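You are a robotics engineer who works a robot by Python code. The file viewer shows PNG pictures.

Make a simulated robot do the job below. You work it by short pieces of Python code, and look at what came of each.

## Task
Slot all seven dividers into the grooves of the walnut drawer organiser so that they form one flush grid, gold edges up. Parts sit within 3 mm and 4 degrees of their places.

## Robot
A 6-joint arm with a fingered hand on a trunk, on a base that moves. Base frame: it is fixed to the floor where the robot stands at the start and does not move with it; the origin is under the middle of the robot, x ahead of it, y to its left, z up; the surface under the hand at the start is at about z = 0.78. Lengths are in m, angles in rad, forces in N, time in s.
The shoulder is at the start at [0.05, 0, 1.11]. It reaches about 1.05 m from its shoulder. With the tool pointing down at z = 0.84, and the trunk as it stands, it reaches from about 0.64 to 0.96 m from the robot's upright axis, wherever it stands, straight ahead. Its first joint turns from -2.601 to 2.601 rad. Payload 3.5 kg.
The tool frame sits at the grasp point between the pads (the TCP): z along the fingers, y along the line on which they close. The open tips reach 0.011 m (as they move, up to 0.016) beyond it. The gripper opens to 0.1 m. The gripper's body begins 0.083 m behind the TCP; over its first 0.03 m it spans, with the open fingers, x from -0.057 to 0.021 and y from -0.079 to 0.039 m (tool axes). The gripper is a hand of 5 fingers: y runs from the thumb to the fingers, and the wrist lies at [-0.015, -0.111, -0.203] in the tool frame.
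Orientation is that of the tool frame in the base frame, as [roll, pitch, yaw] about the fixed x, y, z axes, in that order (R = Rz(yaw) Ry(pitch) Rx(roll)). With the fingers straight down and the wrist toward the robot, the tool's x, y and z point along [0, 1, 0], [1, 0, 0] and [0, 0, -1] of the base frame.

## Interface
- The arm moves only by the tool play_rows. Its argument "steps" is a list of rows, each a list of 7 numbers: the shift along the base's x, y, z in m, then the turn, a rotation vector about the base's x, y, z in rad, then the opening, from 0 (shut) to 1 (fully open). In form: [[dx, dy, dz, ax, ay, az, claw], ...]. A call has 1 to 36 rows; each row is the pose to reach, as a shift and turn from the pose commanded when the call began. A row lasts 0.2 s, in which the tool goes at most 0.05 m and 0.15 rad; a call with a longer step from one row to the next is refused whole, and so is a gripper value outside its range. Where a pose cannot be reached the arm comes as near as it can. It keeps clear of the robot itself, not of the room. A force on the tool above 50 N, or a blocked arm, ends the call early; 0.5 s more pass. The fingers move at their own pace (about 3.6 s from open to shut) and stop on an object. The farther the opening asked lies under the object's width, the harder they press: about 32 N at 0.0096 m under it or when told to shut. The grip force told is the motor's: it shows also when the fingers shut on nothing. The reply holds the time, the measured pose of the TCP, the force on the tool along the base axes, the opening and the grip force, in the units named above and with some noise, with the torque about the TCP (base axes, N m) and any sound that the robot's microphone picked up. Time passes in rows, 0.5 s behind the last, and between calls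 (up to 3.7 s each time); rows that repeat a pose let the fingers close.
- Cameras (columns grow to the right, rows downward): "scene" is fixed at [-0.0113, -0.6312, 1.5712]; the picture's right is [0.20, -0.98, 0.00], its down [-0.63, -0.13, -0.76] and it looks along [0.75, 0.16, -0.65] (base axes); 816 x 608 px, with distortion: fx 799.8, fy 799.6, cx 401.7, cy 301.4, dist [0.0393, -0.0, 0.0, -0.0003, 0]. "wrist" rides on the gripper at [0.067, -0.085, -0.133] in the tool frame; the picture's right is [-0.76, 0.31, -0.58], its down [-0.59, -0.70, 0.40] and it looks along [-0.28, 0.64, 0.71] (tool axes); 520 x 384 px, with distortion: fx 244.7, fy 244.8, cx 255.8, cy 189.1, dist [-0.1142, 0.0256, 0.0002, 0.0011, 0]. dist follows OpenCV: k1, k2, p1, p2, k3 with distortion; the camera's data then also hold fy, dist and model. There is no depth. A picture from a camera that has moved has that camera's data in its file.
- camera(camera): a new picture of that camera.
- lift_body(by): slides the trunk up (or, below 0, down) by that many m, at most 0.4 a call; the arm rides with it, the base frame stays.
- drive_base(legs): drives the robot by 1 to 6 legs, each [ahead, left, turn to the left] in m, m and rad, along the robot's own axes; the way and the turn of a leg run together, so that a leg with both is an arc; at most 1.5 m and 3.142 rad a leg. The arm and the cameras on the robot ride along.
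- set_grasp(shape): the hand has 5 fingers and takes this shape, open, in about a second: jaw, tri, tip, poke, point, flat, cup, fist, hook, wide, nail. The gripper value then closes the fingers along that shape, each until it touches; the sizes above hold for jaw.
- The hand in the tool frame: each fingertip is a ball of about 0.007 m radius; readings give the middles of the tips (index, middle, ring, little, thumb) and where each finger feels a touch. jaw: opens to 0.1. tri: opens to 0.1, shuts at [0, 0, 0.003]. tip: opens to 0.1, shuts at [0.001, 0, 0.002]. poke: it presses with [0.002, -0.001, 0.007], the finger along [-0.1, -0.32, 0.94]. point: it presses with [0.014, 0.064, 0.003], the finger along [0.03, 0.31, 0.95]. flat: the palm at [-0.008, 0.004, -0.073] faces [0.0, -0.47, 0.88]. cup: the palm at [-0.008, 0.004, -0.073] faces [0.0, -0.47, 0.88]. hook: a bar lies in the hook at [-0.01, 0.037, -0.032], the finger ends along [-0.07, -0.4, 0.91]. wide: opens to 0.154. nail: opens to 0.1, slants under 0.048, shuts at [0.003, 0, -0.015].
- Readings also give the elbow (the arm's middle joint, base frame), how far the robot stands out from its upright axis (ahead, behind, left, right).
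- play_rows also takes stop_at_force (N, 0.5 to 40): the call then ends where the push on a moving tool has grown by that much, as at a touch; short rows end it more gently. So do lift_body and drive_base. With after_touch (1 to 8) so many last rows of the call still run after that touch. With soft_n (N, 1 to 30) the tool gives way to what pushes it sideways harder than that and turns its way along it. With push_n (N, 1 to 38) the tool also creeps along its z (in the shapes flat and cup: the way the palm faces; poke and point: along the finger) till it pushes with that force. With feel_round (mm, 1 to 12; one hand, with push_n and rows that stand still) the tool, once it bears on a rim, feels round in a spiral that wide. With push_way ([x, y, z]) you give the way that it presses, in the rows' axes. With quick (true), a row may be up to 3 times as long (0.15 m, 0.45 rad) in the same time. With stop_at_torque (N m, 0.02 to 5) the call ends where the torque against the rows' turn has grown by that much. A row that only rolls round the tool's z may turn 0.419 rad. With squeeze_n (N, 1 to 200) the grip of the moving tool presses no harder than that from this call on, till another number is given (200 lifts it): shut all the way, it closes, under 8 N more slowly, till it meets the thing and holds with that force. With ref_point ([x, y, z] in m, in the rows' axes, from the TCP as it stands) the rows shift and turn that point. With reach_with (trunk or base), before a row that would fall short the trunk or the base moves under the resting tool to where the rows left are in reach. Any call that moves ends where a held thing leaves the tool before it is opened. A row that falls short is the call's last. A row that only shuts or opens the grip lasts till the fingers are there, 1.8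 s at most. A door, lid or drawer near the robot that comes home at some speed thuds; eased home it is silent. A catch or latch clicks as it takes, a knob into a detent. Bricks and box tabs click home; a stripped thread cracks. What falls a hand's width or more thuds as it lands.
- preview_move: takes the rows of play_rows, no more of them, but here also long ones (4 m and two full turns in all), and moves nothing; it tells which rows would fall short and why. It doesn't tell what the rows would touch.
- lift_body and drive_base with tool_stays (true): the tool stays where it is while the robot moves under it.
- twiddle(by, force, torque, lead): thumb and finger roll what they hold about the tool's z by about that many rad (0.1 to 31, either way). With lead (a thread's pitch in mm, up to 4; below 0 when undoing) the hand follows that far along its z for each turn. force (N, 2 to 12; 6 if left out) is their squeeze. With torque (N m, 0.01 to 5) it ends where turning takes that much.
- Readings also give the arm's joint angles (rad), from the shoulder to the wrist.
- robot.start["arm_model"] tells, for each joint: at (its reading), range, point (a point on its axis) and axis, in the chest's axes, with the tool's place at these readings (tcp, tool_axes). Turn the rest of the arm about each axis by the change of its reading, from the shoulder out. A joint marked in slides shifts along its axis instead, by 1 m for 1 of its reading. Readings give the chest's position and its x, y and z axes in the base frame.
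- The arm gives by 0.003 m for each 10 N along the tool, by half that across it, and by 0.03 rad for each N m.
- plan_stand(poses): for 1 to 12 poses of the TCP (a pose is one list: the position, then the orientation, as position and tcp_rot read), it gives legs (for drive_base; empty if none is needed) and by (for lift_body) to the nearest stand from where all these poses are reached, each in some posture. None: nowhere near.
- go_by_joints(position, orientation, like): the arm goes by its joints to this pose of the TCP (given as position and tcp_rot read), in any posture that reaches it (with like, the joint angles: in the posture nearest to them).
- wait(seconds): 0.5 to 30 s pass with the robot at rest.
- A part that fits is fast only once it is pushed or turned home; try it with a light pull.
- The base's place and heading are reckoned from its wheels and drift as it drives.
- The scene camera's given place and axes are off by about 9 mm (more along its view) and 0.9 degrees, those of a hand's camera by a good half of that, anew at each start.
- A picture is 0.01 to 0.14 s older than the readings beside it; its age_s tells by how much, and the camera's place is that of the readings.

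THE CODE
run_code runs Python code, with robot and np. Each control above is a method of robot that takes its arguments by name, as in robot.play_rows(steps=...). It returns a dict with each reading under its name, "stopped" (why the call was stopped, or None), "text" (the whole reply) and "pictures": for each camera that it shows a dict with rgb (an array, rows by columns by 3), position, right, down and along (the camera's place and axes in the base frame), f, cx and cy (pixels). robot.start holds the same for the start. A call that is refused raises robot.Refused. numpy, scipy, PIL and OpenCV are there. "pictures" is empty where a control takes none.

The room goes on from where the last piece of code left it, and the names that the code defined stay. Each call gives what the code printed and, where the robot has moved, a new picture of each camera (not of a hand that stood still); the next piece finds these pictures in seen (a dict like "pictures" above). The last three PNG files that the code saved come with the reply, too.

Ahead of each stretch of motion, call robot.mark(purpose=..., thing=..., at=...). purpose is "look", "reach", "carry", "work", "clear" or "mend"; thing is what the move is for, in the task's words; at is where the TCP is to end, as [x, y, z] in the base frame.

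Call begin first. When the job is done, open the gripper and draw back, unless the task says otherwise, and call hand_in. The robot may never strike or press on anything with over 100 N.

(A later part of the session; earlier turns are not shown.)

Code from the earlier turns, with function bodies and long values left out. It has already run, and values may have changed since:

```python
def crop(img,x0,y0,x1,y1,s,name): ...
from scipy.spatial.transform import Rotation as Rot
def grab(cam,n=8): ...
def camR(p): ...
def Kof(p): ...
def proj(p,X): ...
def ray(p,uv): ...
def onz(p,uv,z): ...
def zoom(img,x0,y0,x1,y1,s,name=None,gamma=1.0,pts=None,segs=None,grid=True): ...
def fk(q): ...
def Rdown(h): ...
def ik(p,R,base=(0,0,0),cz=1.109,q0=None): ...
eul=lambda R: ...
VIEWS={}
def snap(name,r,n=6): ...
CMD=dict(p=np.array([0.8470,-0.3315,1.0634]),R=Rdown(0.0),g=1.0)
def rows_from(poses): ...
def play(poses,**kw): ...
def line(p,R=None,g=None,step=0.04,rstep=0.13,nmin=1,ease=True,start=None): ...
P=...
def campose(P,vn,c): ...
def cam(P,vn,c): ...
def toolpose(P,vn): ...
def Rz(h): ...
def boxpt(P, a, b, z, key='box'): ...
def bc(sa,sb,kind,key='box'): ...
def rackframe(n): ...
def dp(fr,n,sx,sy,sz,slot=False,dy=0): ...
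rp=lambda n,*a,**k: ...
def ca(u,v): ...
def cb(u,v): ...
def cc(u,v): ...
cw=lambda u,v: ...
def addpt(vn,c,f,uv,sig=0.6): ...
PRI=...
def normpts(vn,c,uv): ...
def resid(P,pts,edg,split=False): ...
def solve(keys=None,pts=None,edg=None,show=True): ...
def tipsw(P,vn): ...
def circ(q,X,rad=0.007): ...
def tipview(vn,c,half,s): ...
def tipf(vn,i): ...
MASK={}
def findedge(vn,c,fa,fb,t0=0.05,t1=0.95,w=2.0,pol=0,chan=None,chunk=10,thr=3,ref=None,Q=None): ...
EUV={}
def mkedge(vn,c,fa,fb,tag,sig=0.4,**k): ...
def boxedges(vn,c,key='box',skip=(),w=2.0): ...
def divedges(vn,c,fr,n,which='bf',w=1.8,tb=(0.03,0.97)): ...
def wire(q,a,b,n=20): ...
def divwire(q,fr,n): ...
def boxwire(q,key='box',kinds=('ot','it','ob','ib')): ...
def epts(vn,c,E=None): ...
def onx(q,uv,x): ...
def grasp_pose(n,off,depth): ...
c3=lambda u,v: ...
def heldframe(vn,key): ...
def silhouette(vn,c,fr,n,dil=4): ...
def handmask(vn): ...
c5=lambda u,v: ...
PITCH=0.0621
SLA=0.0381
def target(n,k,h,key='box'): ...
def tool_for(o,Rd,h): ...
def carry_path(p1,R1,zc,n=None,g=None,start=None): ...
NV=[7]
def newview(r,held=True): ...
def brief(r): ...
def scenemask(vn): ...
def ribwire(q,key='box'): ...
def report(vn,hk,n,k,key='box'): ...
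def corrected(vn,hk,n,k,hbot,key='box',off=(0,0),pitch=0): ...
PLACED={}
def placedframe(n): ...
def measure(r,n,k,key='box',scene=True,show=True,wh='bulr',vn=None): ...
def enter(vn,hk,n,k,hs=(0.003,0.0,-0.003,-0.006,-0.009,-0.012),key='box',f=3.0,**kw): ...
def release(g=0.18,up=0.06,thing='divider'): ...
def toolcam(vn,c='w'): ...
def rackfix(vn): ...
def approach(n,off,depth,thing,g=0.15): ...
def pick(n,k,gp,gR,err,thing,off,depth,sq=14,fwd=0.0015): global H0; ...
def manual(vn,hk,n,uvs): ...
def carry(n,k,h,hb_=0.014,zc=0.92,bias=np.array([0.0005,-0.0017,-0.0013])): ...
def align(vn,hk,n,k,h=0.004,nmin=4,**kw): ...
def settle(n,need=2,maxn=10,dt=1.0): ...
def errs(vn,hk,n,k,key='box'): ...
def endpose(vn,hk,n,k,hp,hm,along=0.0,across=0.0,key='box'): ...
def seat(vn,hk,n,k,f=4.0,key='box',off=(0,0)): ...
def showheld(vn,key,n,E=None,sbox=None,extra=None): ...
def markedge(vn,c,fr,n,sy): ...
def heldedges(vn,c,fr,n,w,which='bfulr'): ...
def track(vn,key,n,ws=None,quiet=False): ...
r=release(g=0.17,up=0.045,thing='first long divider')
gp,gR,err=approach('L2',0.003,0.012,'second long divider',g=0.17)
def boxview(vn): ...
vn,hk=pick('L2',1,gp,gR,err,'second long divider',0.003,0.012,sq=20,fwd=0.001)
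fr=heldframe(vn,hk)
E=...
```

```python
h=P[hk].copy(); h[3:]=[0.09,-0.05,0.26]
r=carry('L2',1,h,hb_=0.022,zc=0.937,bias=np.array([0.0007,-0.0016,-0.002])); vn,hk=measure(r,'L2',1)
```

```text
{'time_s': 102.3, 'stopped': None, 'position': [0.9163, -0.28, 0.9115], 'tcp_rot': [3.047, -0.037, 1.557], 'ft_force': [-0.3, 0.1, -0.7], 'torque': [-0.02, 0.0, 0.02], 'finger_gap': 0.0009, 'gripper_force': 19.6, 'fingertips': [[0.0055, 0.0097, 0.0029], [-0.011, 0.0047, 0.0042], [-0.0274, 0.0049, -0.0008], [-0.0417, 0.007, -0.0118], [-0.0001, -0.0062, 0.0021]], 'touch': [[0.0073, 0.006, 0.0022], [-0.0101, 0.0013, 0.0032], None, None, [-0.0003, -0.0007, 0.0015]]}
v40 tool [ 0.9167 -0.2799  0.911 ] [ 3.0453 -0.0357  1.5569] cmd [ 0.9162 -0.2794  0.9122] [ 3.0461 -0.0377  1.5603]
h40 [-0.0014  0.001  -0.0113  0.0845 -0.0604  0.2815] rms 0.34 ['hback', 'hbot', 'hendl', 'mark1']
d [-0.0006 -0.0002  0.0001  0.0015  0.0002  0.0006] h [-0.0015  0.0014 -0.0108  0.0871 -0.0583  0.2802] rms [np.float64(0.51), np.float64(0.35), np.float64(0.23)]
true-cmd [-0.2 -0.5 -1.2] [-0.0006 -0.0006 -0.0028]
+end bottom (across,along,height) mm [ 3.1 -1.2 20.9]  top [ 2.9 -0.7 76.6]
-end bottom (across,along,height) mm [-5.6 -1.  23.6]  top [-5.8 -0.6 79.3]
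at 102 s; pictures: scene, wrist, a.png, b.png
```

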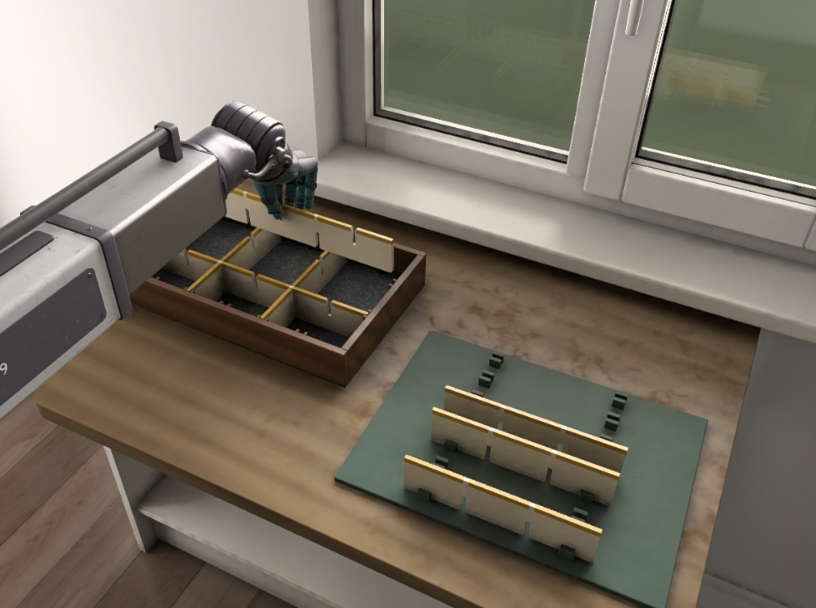

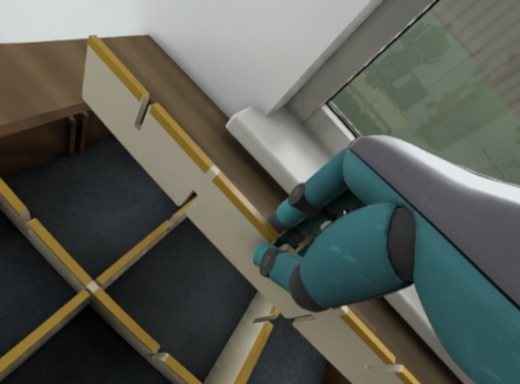

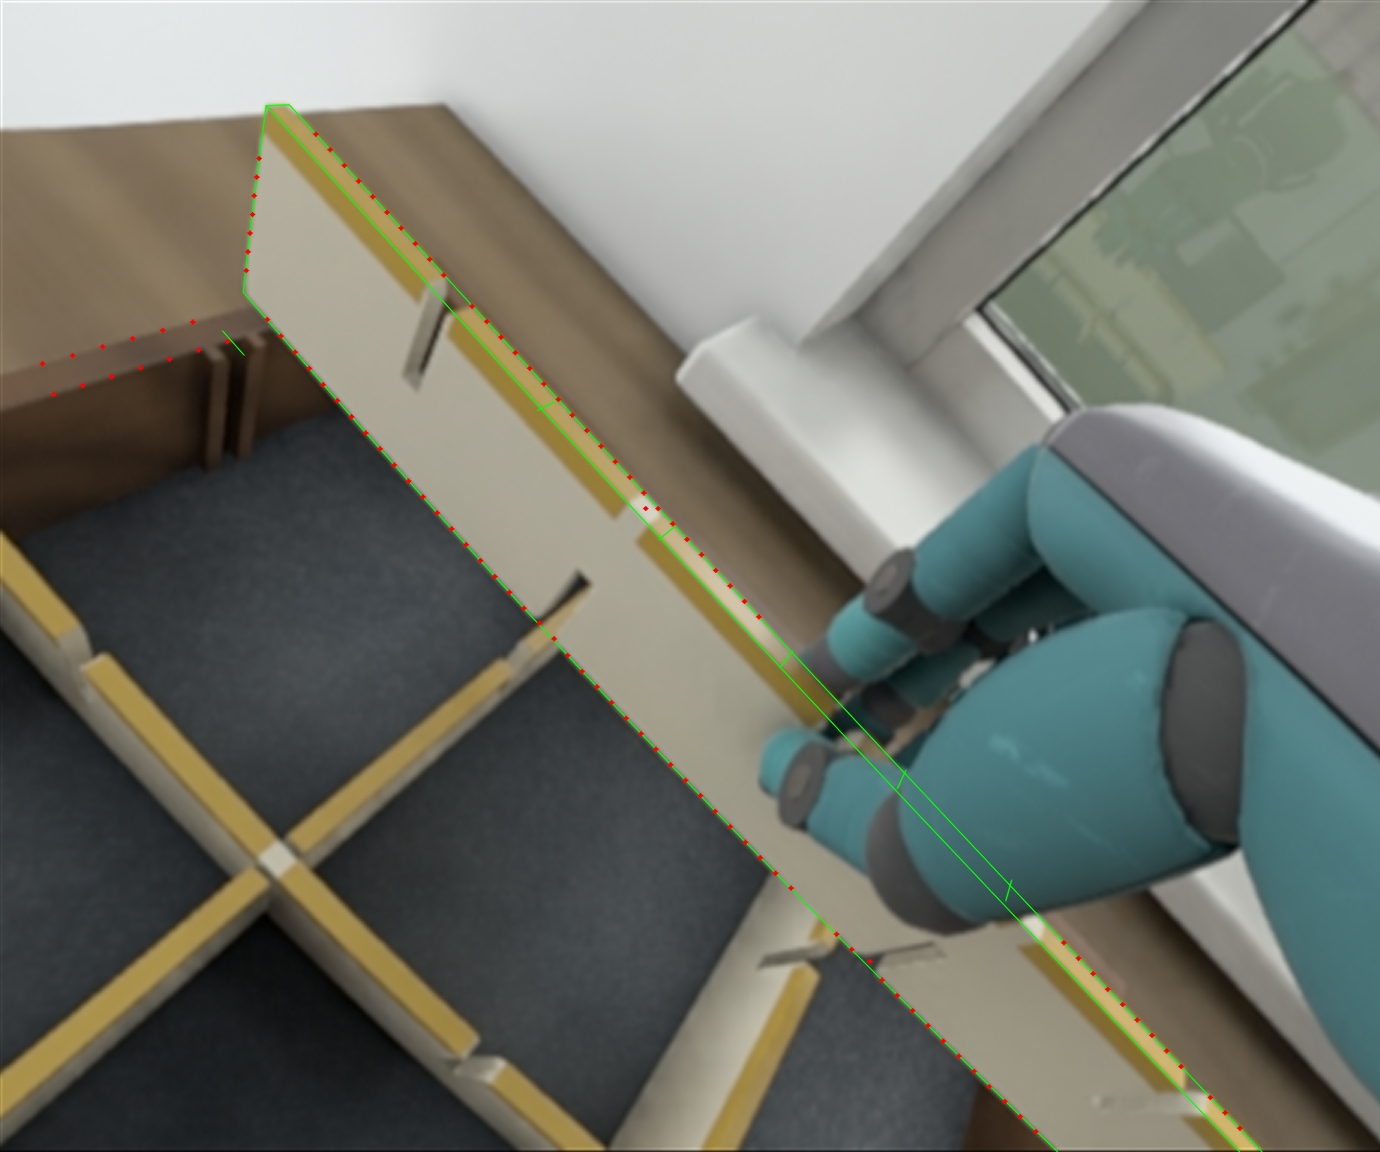

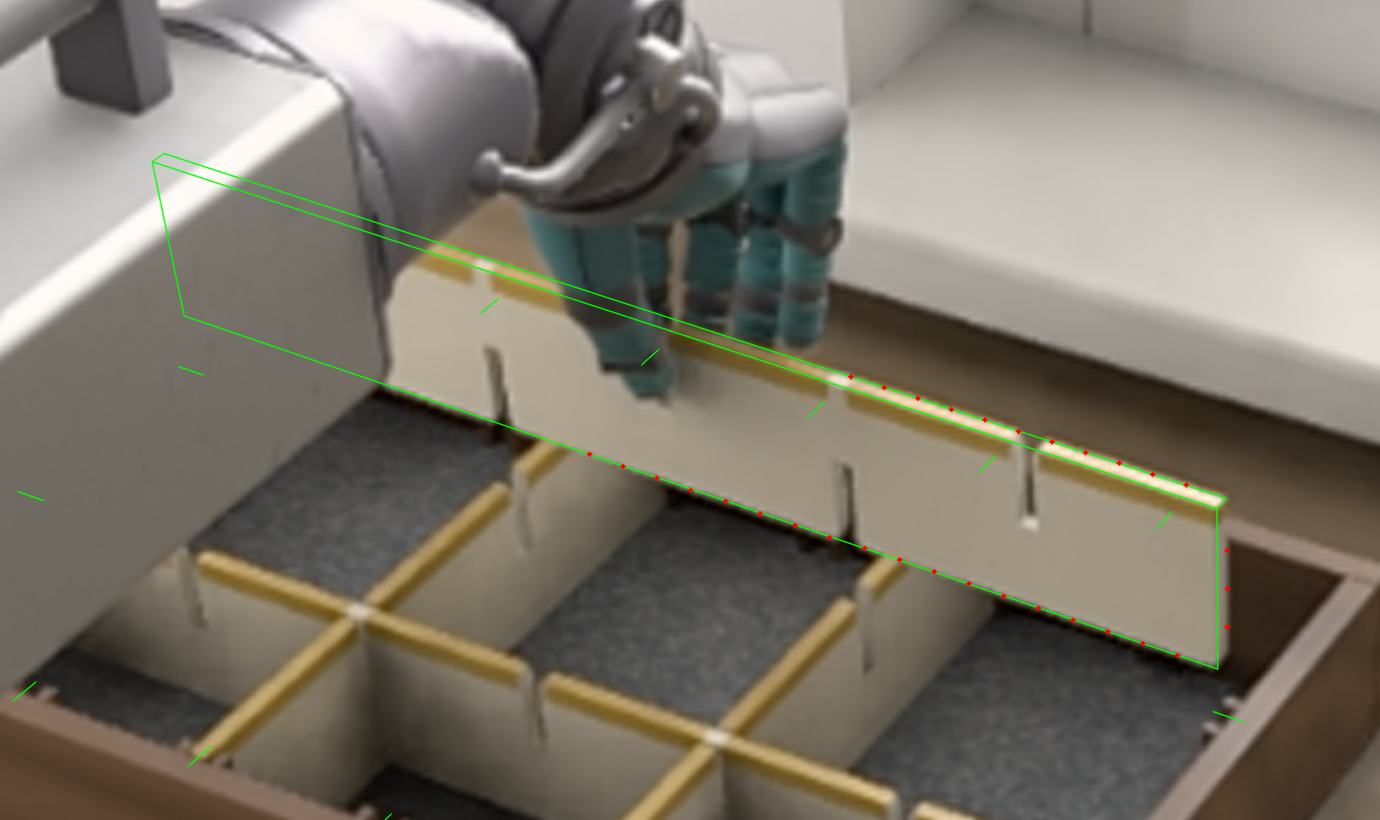

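```python
def placedframe(n):
    if 'p'+n not in P: P['p'+n]=np.zeros(3); PRI['p'+n]=(np.zeros(3),np.array([.0006,.0006,.003]))
    def f(P):
        o,R=target(n,PLACED[n],P['zp'][0]); d=P['p'+n]; return o+R@np.array([d[0],d[1],0]),R@Rz(d[2])
    return f
PRI['zp']=(np.zeros(1),np.array([.001]))
def placededges(vn,c,w):
    E=[]
    for m in PLACED:
        fr=placedframe(m); pos,_=campose(P,vn,c); o,R=fr(P); s=np.sign((pos-o)@R[:,0]); hl=P['ddim'][0 if m[0]=='S' else 1]
        cuts=np.r_[-hl,(np.array([-1,1])*SLA if m[0]=='S' else np.arange(-2,3)*PITCH),hl]; U=[]
        fa,fb=dp(fr,m,-s,-1,0),dp(fr,m,-s,1,0)
        for y0,y1 in zip(cuts[:-1]+.008,cuts[1:]-.008):
            U.append(findedge(vn,c,fa,fb,(y0+hl)/2/hl,(y1+hl)/2/hl,w=w,pol=1,chan=[.8,.5,-.5],thr=8,ref=s*R[:,0]))
        uv=np.vstack(U)
        if len(uv)>1:
            e=(vn,c,fa,fb,normpts(vn,c,uv),.3*max(1,np.sqrt(len(uv)/6)),'p'+m); EUV[id(e[4])]=uv; E.append(e)
    return E
def measure(r,n,k,key='box',scene=True,show=True,wh='bulr',vn=None):
    if vn is None: vn,hk=newview(r)
    else: hk='h'+vn[1:]
    fr=heldframe(vn,hk); E=track(vn,hk,n); pk=[]
    for m in PLACED: placedframe(m); pk.append('p'+m)
    m0=handmask(vn)|silhouette(vn,'w',fr,n); m1=m0.copy()
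    for m in PLACED: m1|=silhouette(vn,'w',placedframe(m),m,3)
    MASK[vn,'s']=scenemask(vn)|silhouette(vn,'s',fr,n); Ep=placededges(vn,'s',1.8)
    Eb=boxedges(vn,'s',key,skip=('ib','ob'),w=2); print('box in scene px',[(e[6],float((x.mean()*e[5]).round(2))) for e,x in zip(Eb,resid(P,[],Eb,True))])
    for w in (3.5,1.8):
        MASK[vn,'w']=m1; Es=boxedges(vn,'w',key,skip=('ob','ib'),w=w)
        MASK[vn,'w']=m0; Es+=placededges(vn,'w',w)+Ep; solve(['d'+vn]+pk,[],Es,False)
    MASK[vn,'s']=scenemask(vn)
    for w in (2.5,1.5):
        Ess=heldedges(vn,'s',fr,n,w,wh); solve(['d'+vn,hk]+pk,[],Es+E+Ess,False)
    A=Es+E+Ess; VIEWS[vn]['E']=A
    print('d',P['d'+vn],'h',P[hk],'rms',[float(np.sqrt(np.mean(resid(P,[],x)**2)).round(2)) for x in (Es,E,Ess) if x],{k_:P[k_] for k_ in pk})
    p,R=toolpose(P,vn); print('true-cmd',((p-CMD['p'])*1000).round(1),Rot.from_matrix(R@CMD['R'].T).as_rotvec())
    report(vn,hk,n,k,key)
    if show: showheld(vn,hk,n,A,extra=lambda q:ribwire(q,key))
    return vn,hk
vn,hk=measure(r,'L2',1,vn=vn)
```

```text
h40 [-0.0014  0.001  -0.0113  0.0845 -0.0604  0.2815] rms 0.34 ['hback', 'hbot', 'hendl', 'mark1']
box in scene px [('nearot', -0.19), ('nearit', -0.02), ('farot', 0.13), ('farit', -0.01), ('rightot', -0.01), ('rightit', 0.13)]
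d [ 0.0007  0.0001 -0.001   0.002   0.0002  0.0015] h [-0.0015  0.0014 -0.0108  0.0873 -0.0583  0.2801] rms [0.35, 0.35, 0.26] {'pS5': array([-0.0006, -0.    ,  0.0001]), 'pS2': array([-0.0007,  0.    , -0.0016]), 'pL1': array([ 0.0001, -0.    , -0.0003])}
true-cmd [ 1.2 -0.  -2.3] [-0.     -0.0006 -0.0019]
+end bottom (across,along,height) mm [ 4.2 -0.3 19.9]  top [ 4.   0.  75.6]
-end bottom (across,along,height) mm [-4.1 -0.2 22.4]  top [-4.3  0.1 78.1]
at 102 s; pictures: a.png, b.png
```

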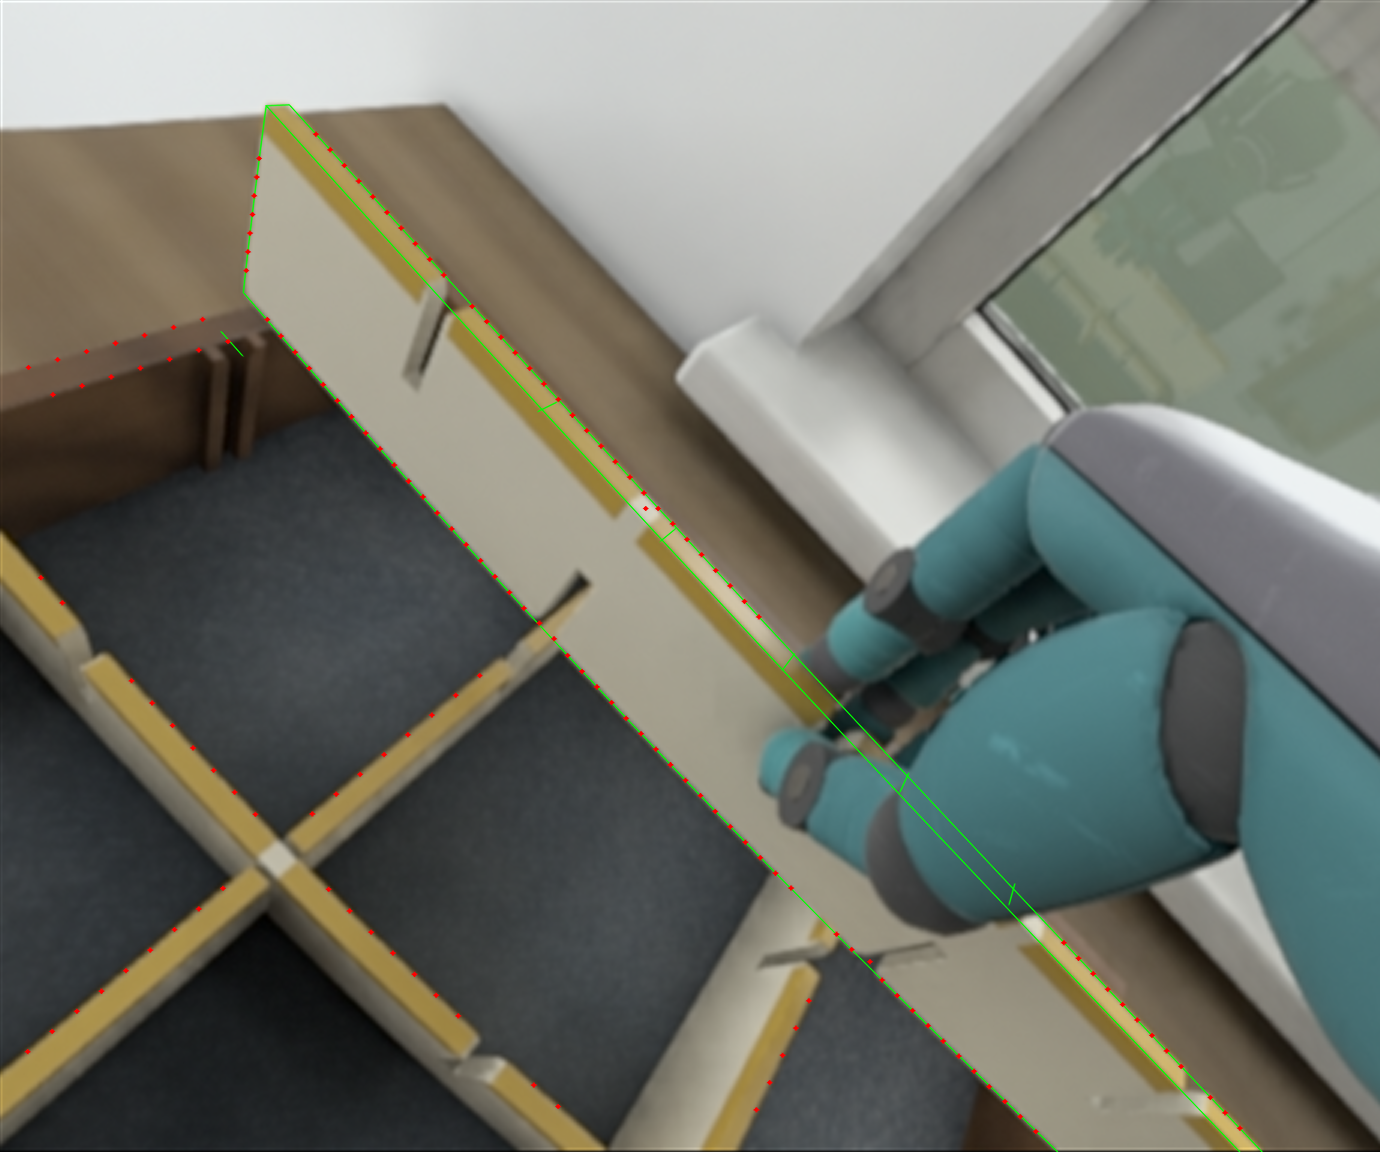

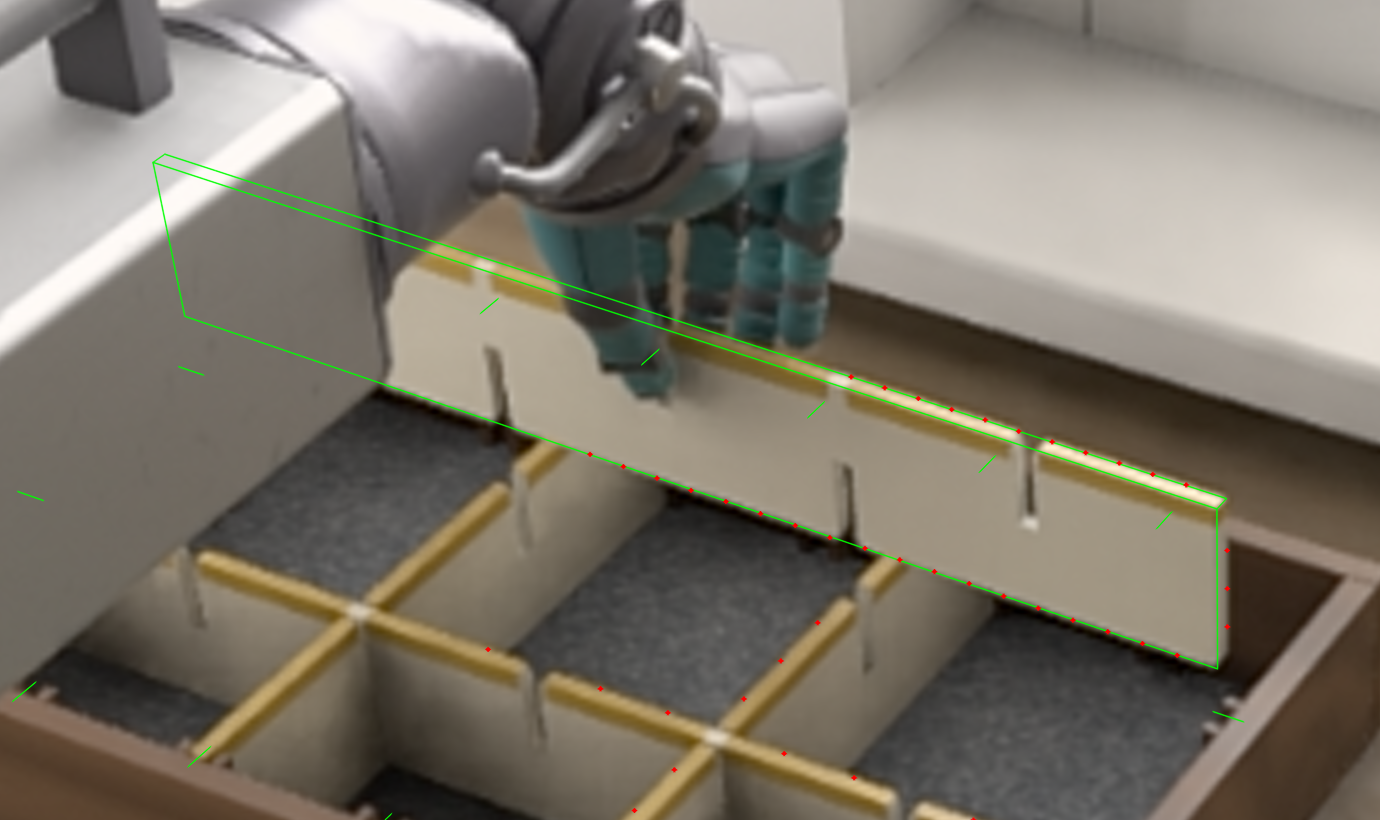

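```python
tp,tR,_=endpose(vn,hk,'L2',1,.004,.012,-0.0012)
r=play(line(tp,tR,nmin=3)); brief(r); vn,hk=measure(r,'L2',1)
```

```text
{'time_s': 103.9, 'stopped': None, 'position': [0.9178, -0.2797, 0.8963], 'tcp_rot': [3.05, -0.028, 1.582], 'ft_force': [0.5, 0.3, -0.5], 'torque': [0.03, 0.03, 0.02], 'finger_gap': 0.0, 'gripper_force': 19.9, 'fingertips': [[0.0053, 0.0091, 0.0028], [-0.011, 0.0047, 0.0042], [-0.0274, 0.0049, -0.0008], [-0.0417, 0.007, -0.0118], [-0.0001, -0.0062, 0.0021]], 'touch': [[0.0059, 0.0049, 0.0027], [-0.01, 0.001, 0.0023], None, None, [-0.001, -0.0019, 0.0028]]}
v41 tool [ 0.9171 -0.2803  0.8984] [ 3.0504 -0.028   1.5824] cmd [ 0.9163 -0.2797  0.899 ] [ 3.0539 -0.0245  1.5825]
h41 [-0.0018  0.0001 -0.0116  0.0501 -0.0612  0.24  ] rms 0.42 ['hback', 'hbot', 'hendl', 'htipl', 'mark1']
box in scene px [('nearot', -0.19), ('nearit', -0.01), ('farot', 0.14), ('rightot', -0.01), ('rightit', 0.17)]
d [ 0.0006 -0.0004 -0.0021  0.0004  0.0001  0.0012] h [-0.0018  0.0003 -0.0113  0.0519 -0.0597  0.2391] rms [0.37, 0.43, 0.21] {'pS5': array([-0.0006, -0.    ,  0.0011]), 'pS2': array([-0.0007,  0.    , -0.0013]), 'pL1': array([ 0., -0., -0.])}
true-cmd [ 1.5 -0.8 -2.8] [ 0.004  -0.0033  0.001 ]
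+end bottom (across,along,height) mm [-6.3 -2.4  4.9]  top [-8.5 -1.6 60.6]
-end bottom (across,along,height) mm [ 9.5 -2.  10.9]  top [ 7.4 -1.2 66.5]
at 104 s; pictures: scene, wrist, a.png, b.png
```

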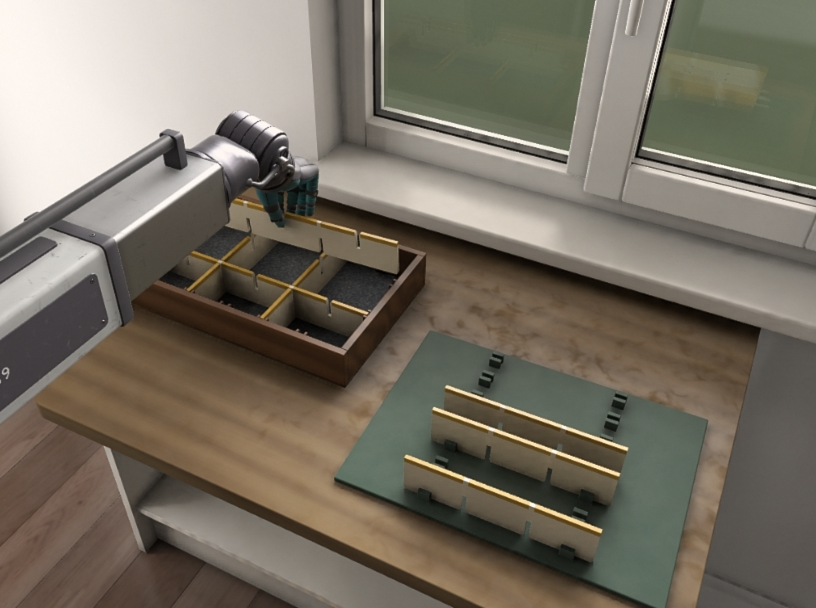

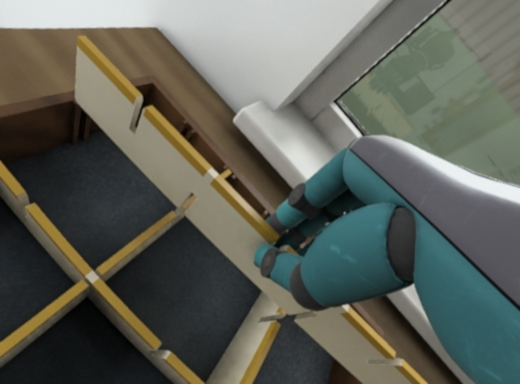

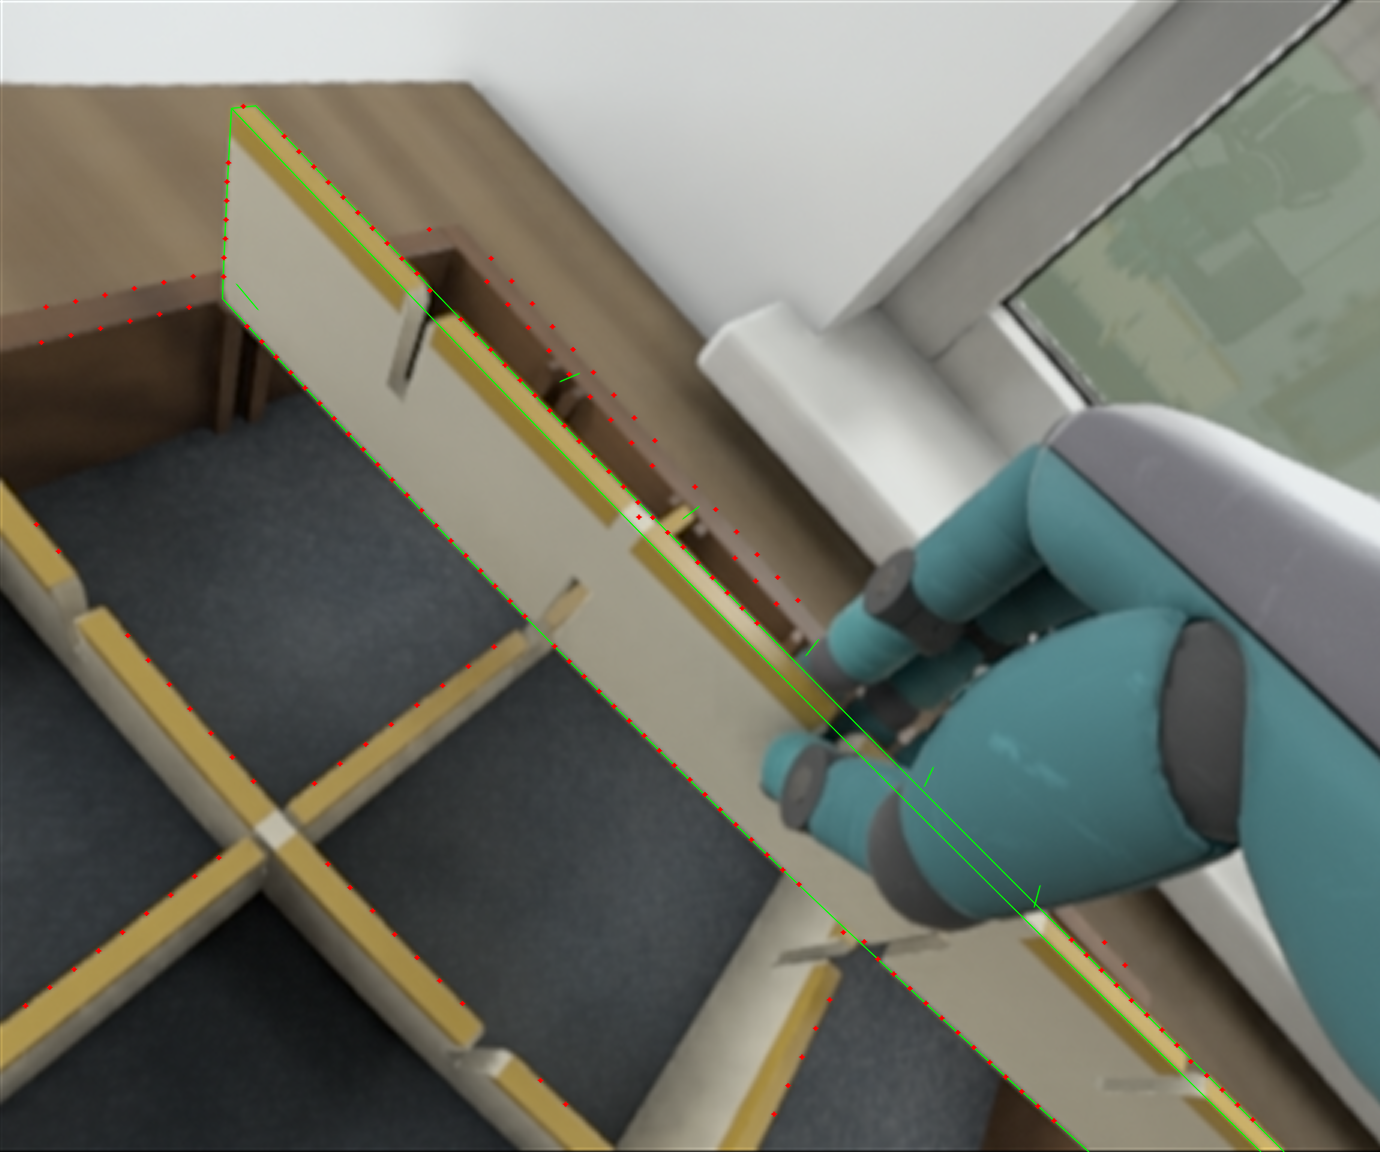

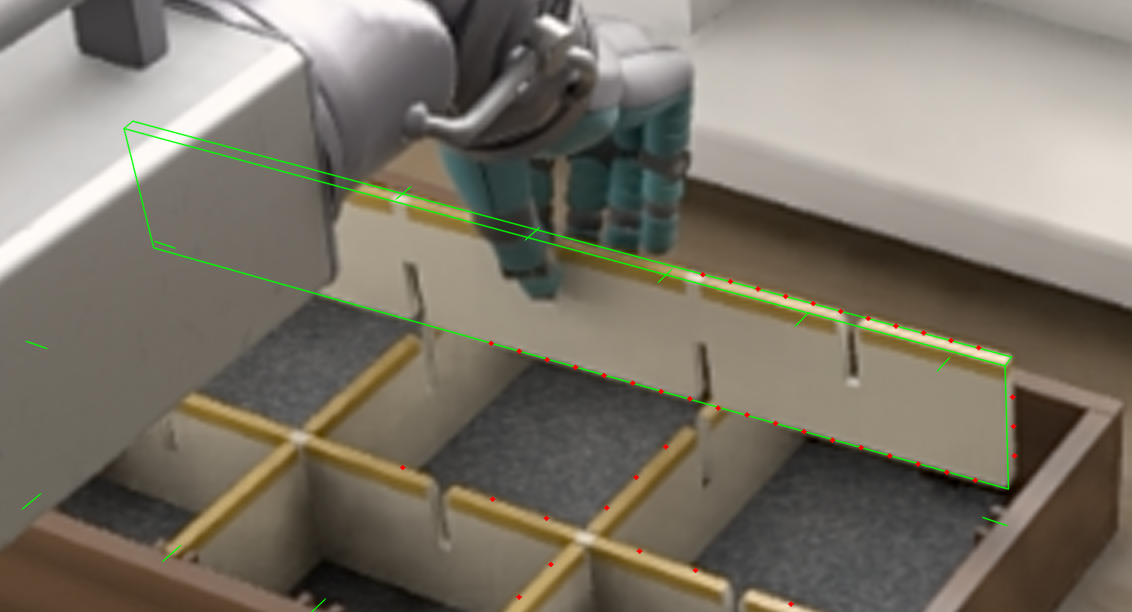

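```python
ps=[endpose(vn,hk,'L2',1,hp,hm,-0.0012) for hp,hm in ((.003,.010),(.001,.009),(-.007,.006))]
r=play(ps); brief(r); vn,hk=measure(r,'L2',1)
```

```text
{'time_s': 104.9, 'stopped': None, 'position': [0.9167, -0.2788, 0.888], 'tcp_rot': [3.092, -0.015, 1.537], 'ft_force': [0.2, -0.5, -1.2], 'torque': [0.0, -0.01, 0.0], 'finger_gap': 0.0, 'gripper_force': 19.9, 'fingertips': [[0.0053, 0.0091, 0.0028], [-0.011, 0.0047, 0.0042], [-0.0274, 0.0049, -0.0008], [-0.0417, 0.007, -0.0118], [-0.0001, -0.0062, 0.0021]], 'touch': [[0.0052, 0.0051, 0.0029], [-0.0099, 0.0009, 0.0035], None, None, [-0.0004, -0.0015, 0.0035]]}
v42 tool [ 0.9169 -0.2786  0.8872] [ 3.0925 -0.0171  1.5378] cmd [ 0.917  -0.2779  0.8906] [ 3.0948 -0.0149  1.5378]
h42 [-0.0018  0.     -0.0117  0.0467 -0.0595  0.24  ] rms 0.48 ['hback', 'hbot', 'hendl', 'htipl', 'mark1']
box in scene px [('nearot', -0.19), ('nearit', -0.02), ('farot', 0.14), ('farit', -0.01), ('rightot', -0.01), ('rightit', 0.14)]
d [ 0.0004  0.0002 -0.0001  0.0017 -0.0005  0.0012] h [-0.0018  0.0001 -0.0115  0.0477 -0.0588  0.2396] rms [0.41, 0.48, 0.29] {'pS5': array([-0.0005, -0.    ,  0.0014]), 'pS2': array([-0.0008,  0.    , -0.0014]), 'pL1': array([-0.    , -0.    ,  0.0008])}
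true-cmd [ 0.5 -0.2 -3.5] [ 0.0038 -0.0029  0.0011]
+end bottom (across,along,height) mm [-1.1 -1.  -7.3]  top [-1.3  0.9 48.4]
-end bottom (across,along,height) mm [-1.2 -0.7  5.2]  top [-1.4  1.1 60.9]
at 105 s; pictures: scene, wrist, a.png, b.png
```

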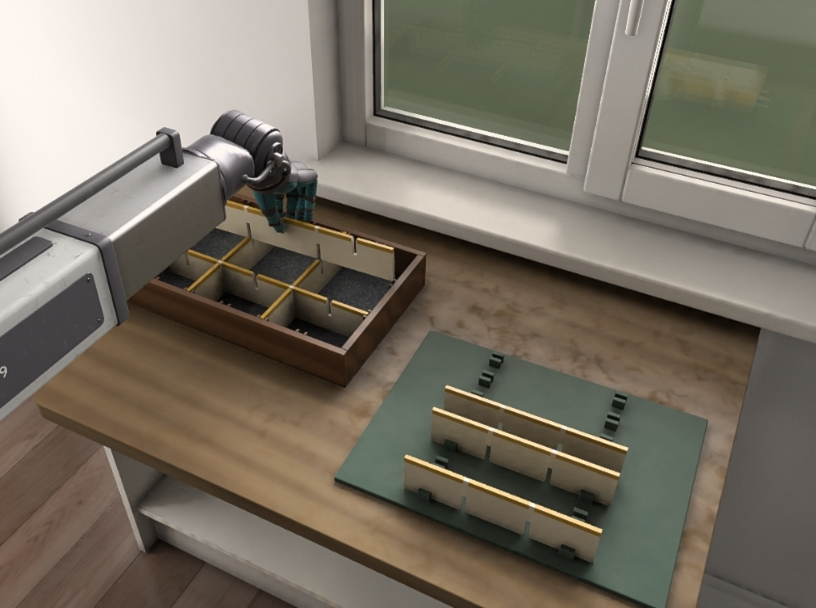

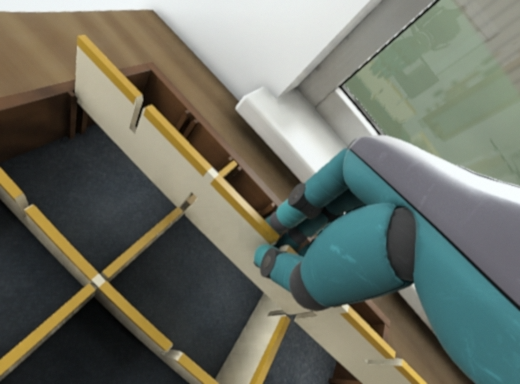

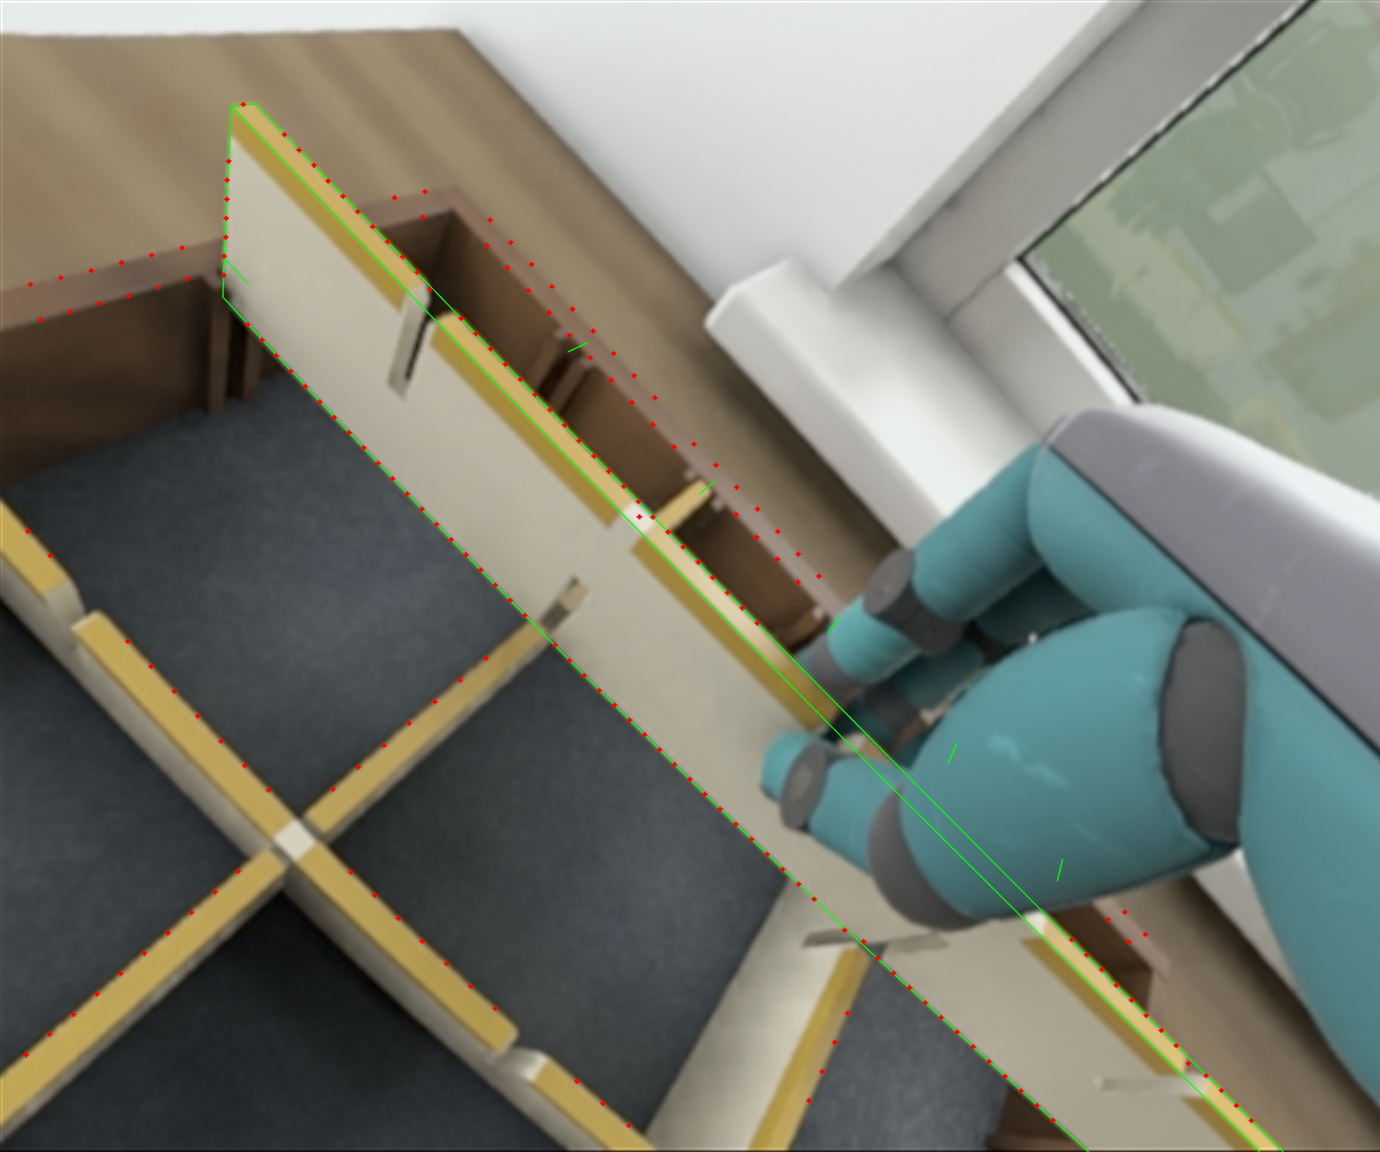

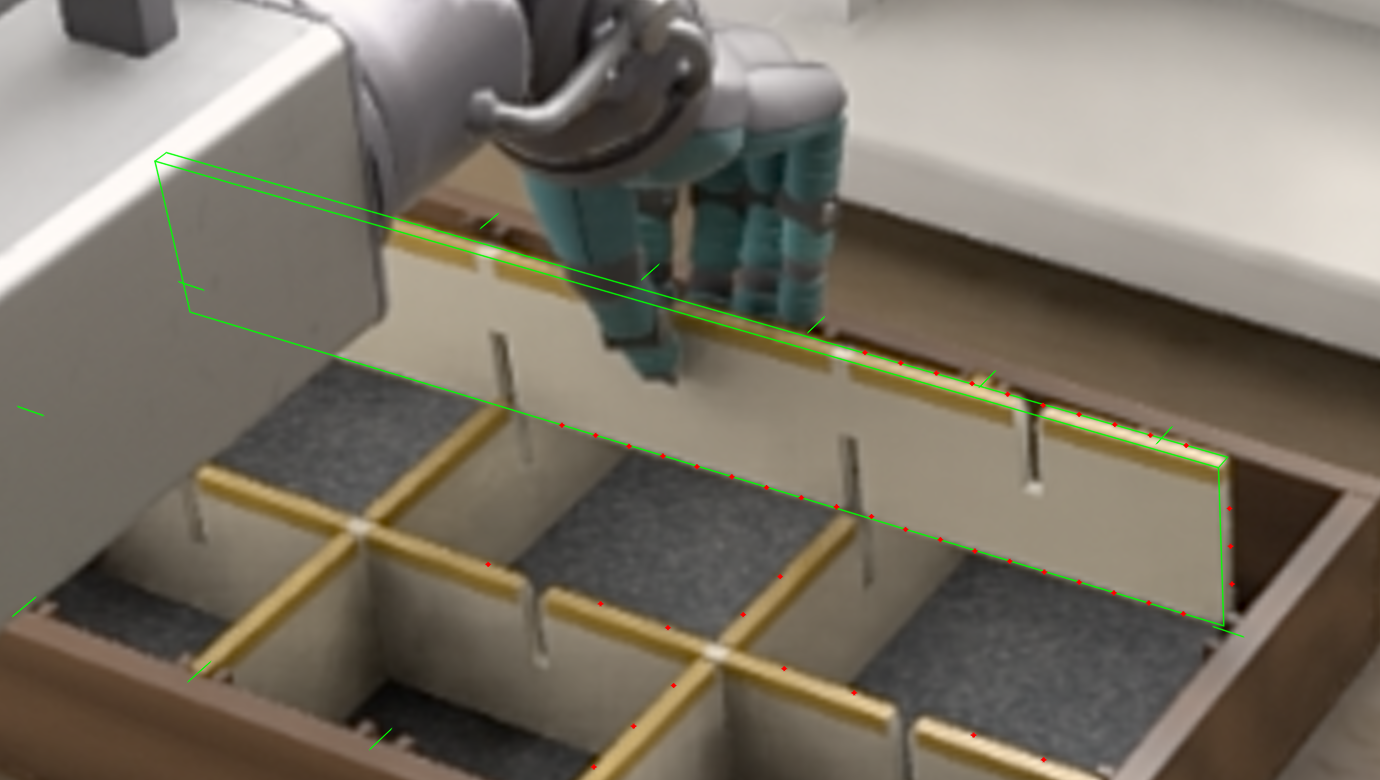

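```python
ps=[endpose(vn,hk,'L2',1,hp,hm,al) for hp,hm,al in ((-.008,.002,.0003),(-.009,-.002,.0003),(-.011,-.008,.0002),(-.014,-.014,0.0002))]
r=play(ps,stop_at_force=4); brief(r); vn,hk=measure(r,'L2',1)
```

```text
{'time_s': 106.1, 'stopped': None, 'position': [0.9185, -0.2804, 0.876], 'tcp_rot': [3.091, -0.048, 1.536], 'ft_force': [-0.6, -0.5, 0.0], 'torque': [-0.01, -0.01, 0.0], 'finger_gap': 0.0, 'gripper_force': 19.9, 'fingertips': [[0.0053, 0.0091, 0.0028], [-0.011, 0.0047, 0.0042], [-0.0274, 0.0049, -0.0008], [-0.0417, 0.007, -0.0118], [-0.0001, -0.0062, 0.0021]], 'touch': [[0.0062, 0.0054, 0.0016], [-0.0102, 0.0011, 0.0027], None, None, [-0.0011, -0.0014, 0.0031]]}
v43 tool [ 0.9188 -0.2815  0.8752] [ 3.0916 -0.0487  1.5365] cmd [ 0.9181 -0.2787  0.8777] [ 3.0902 -0.0486  1.5382]
h43 [-0.0017 -0.0002 -0.0122  0.055  -0.0615  0.2409] rms 0.47 ['hback', 'hbot', 'hendl', 'htipl', 'mark1']
box in scene px [('nearot', -0.19), ('nearit', -0.01), ('farot', -0.11), ('farit', 0.24), ('rightot', -0.01), ('rightit', 0.13)]
d [-0.0002  0.0022  0.0001 -0.001  -0.0022  0.0009] h [-0.0018  0.0003 -0.0115  0.0589 -0.0581  0.239 ] rms [0.45, 0.51, 0.24] {'pS5': array([-0.0002, -0.    ,  0.0007]), 'pS2': array([-0.    ,  0.    , -0.0029]), 'pL1': array([-0.0001, -0.    ,  0.0002])}
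true-cmd [ 0.8 -0.6 -2.1] [-0.0009 -0.0007 -0.0008]
+end bottom (across,along,height) mm [  0.1  -0.4 -13.7]  top [ 0.8 -0.1 42. ]
-end bottom (across,along,height) mm [ -0.2  -0.4 -11.5]  top [ 0.5 -0.1 44.2]
at 106 s; pictures: scene, wrist, a.png, b.png
```

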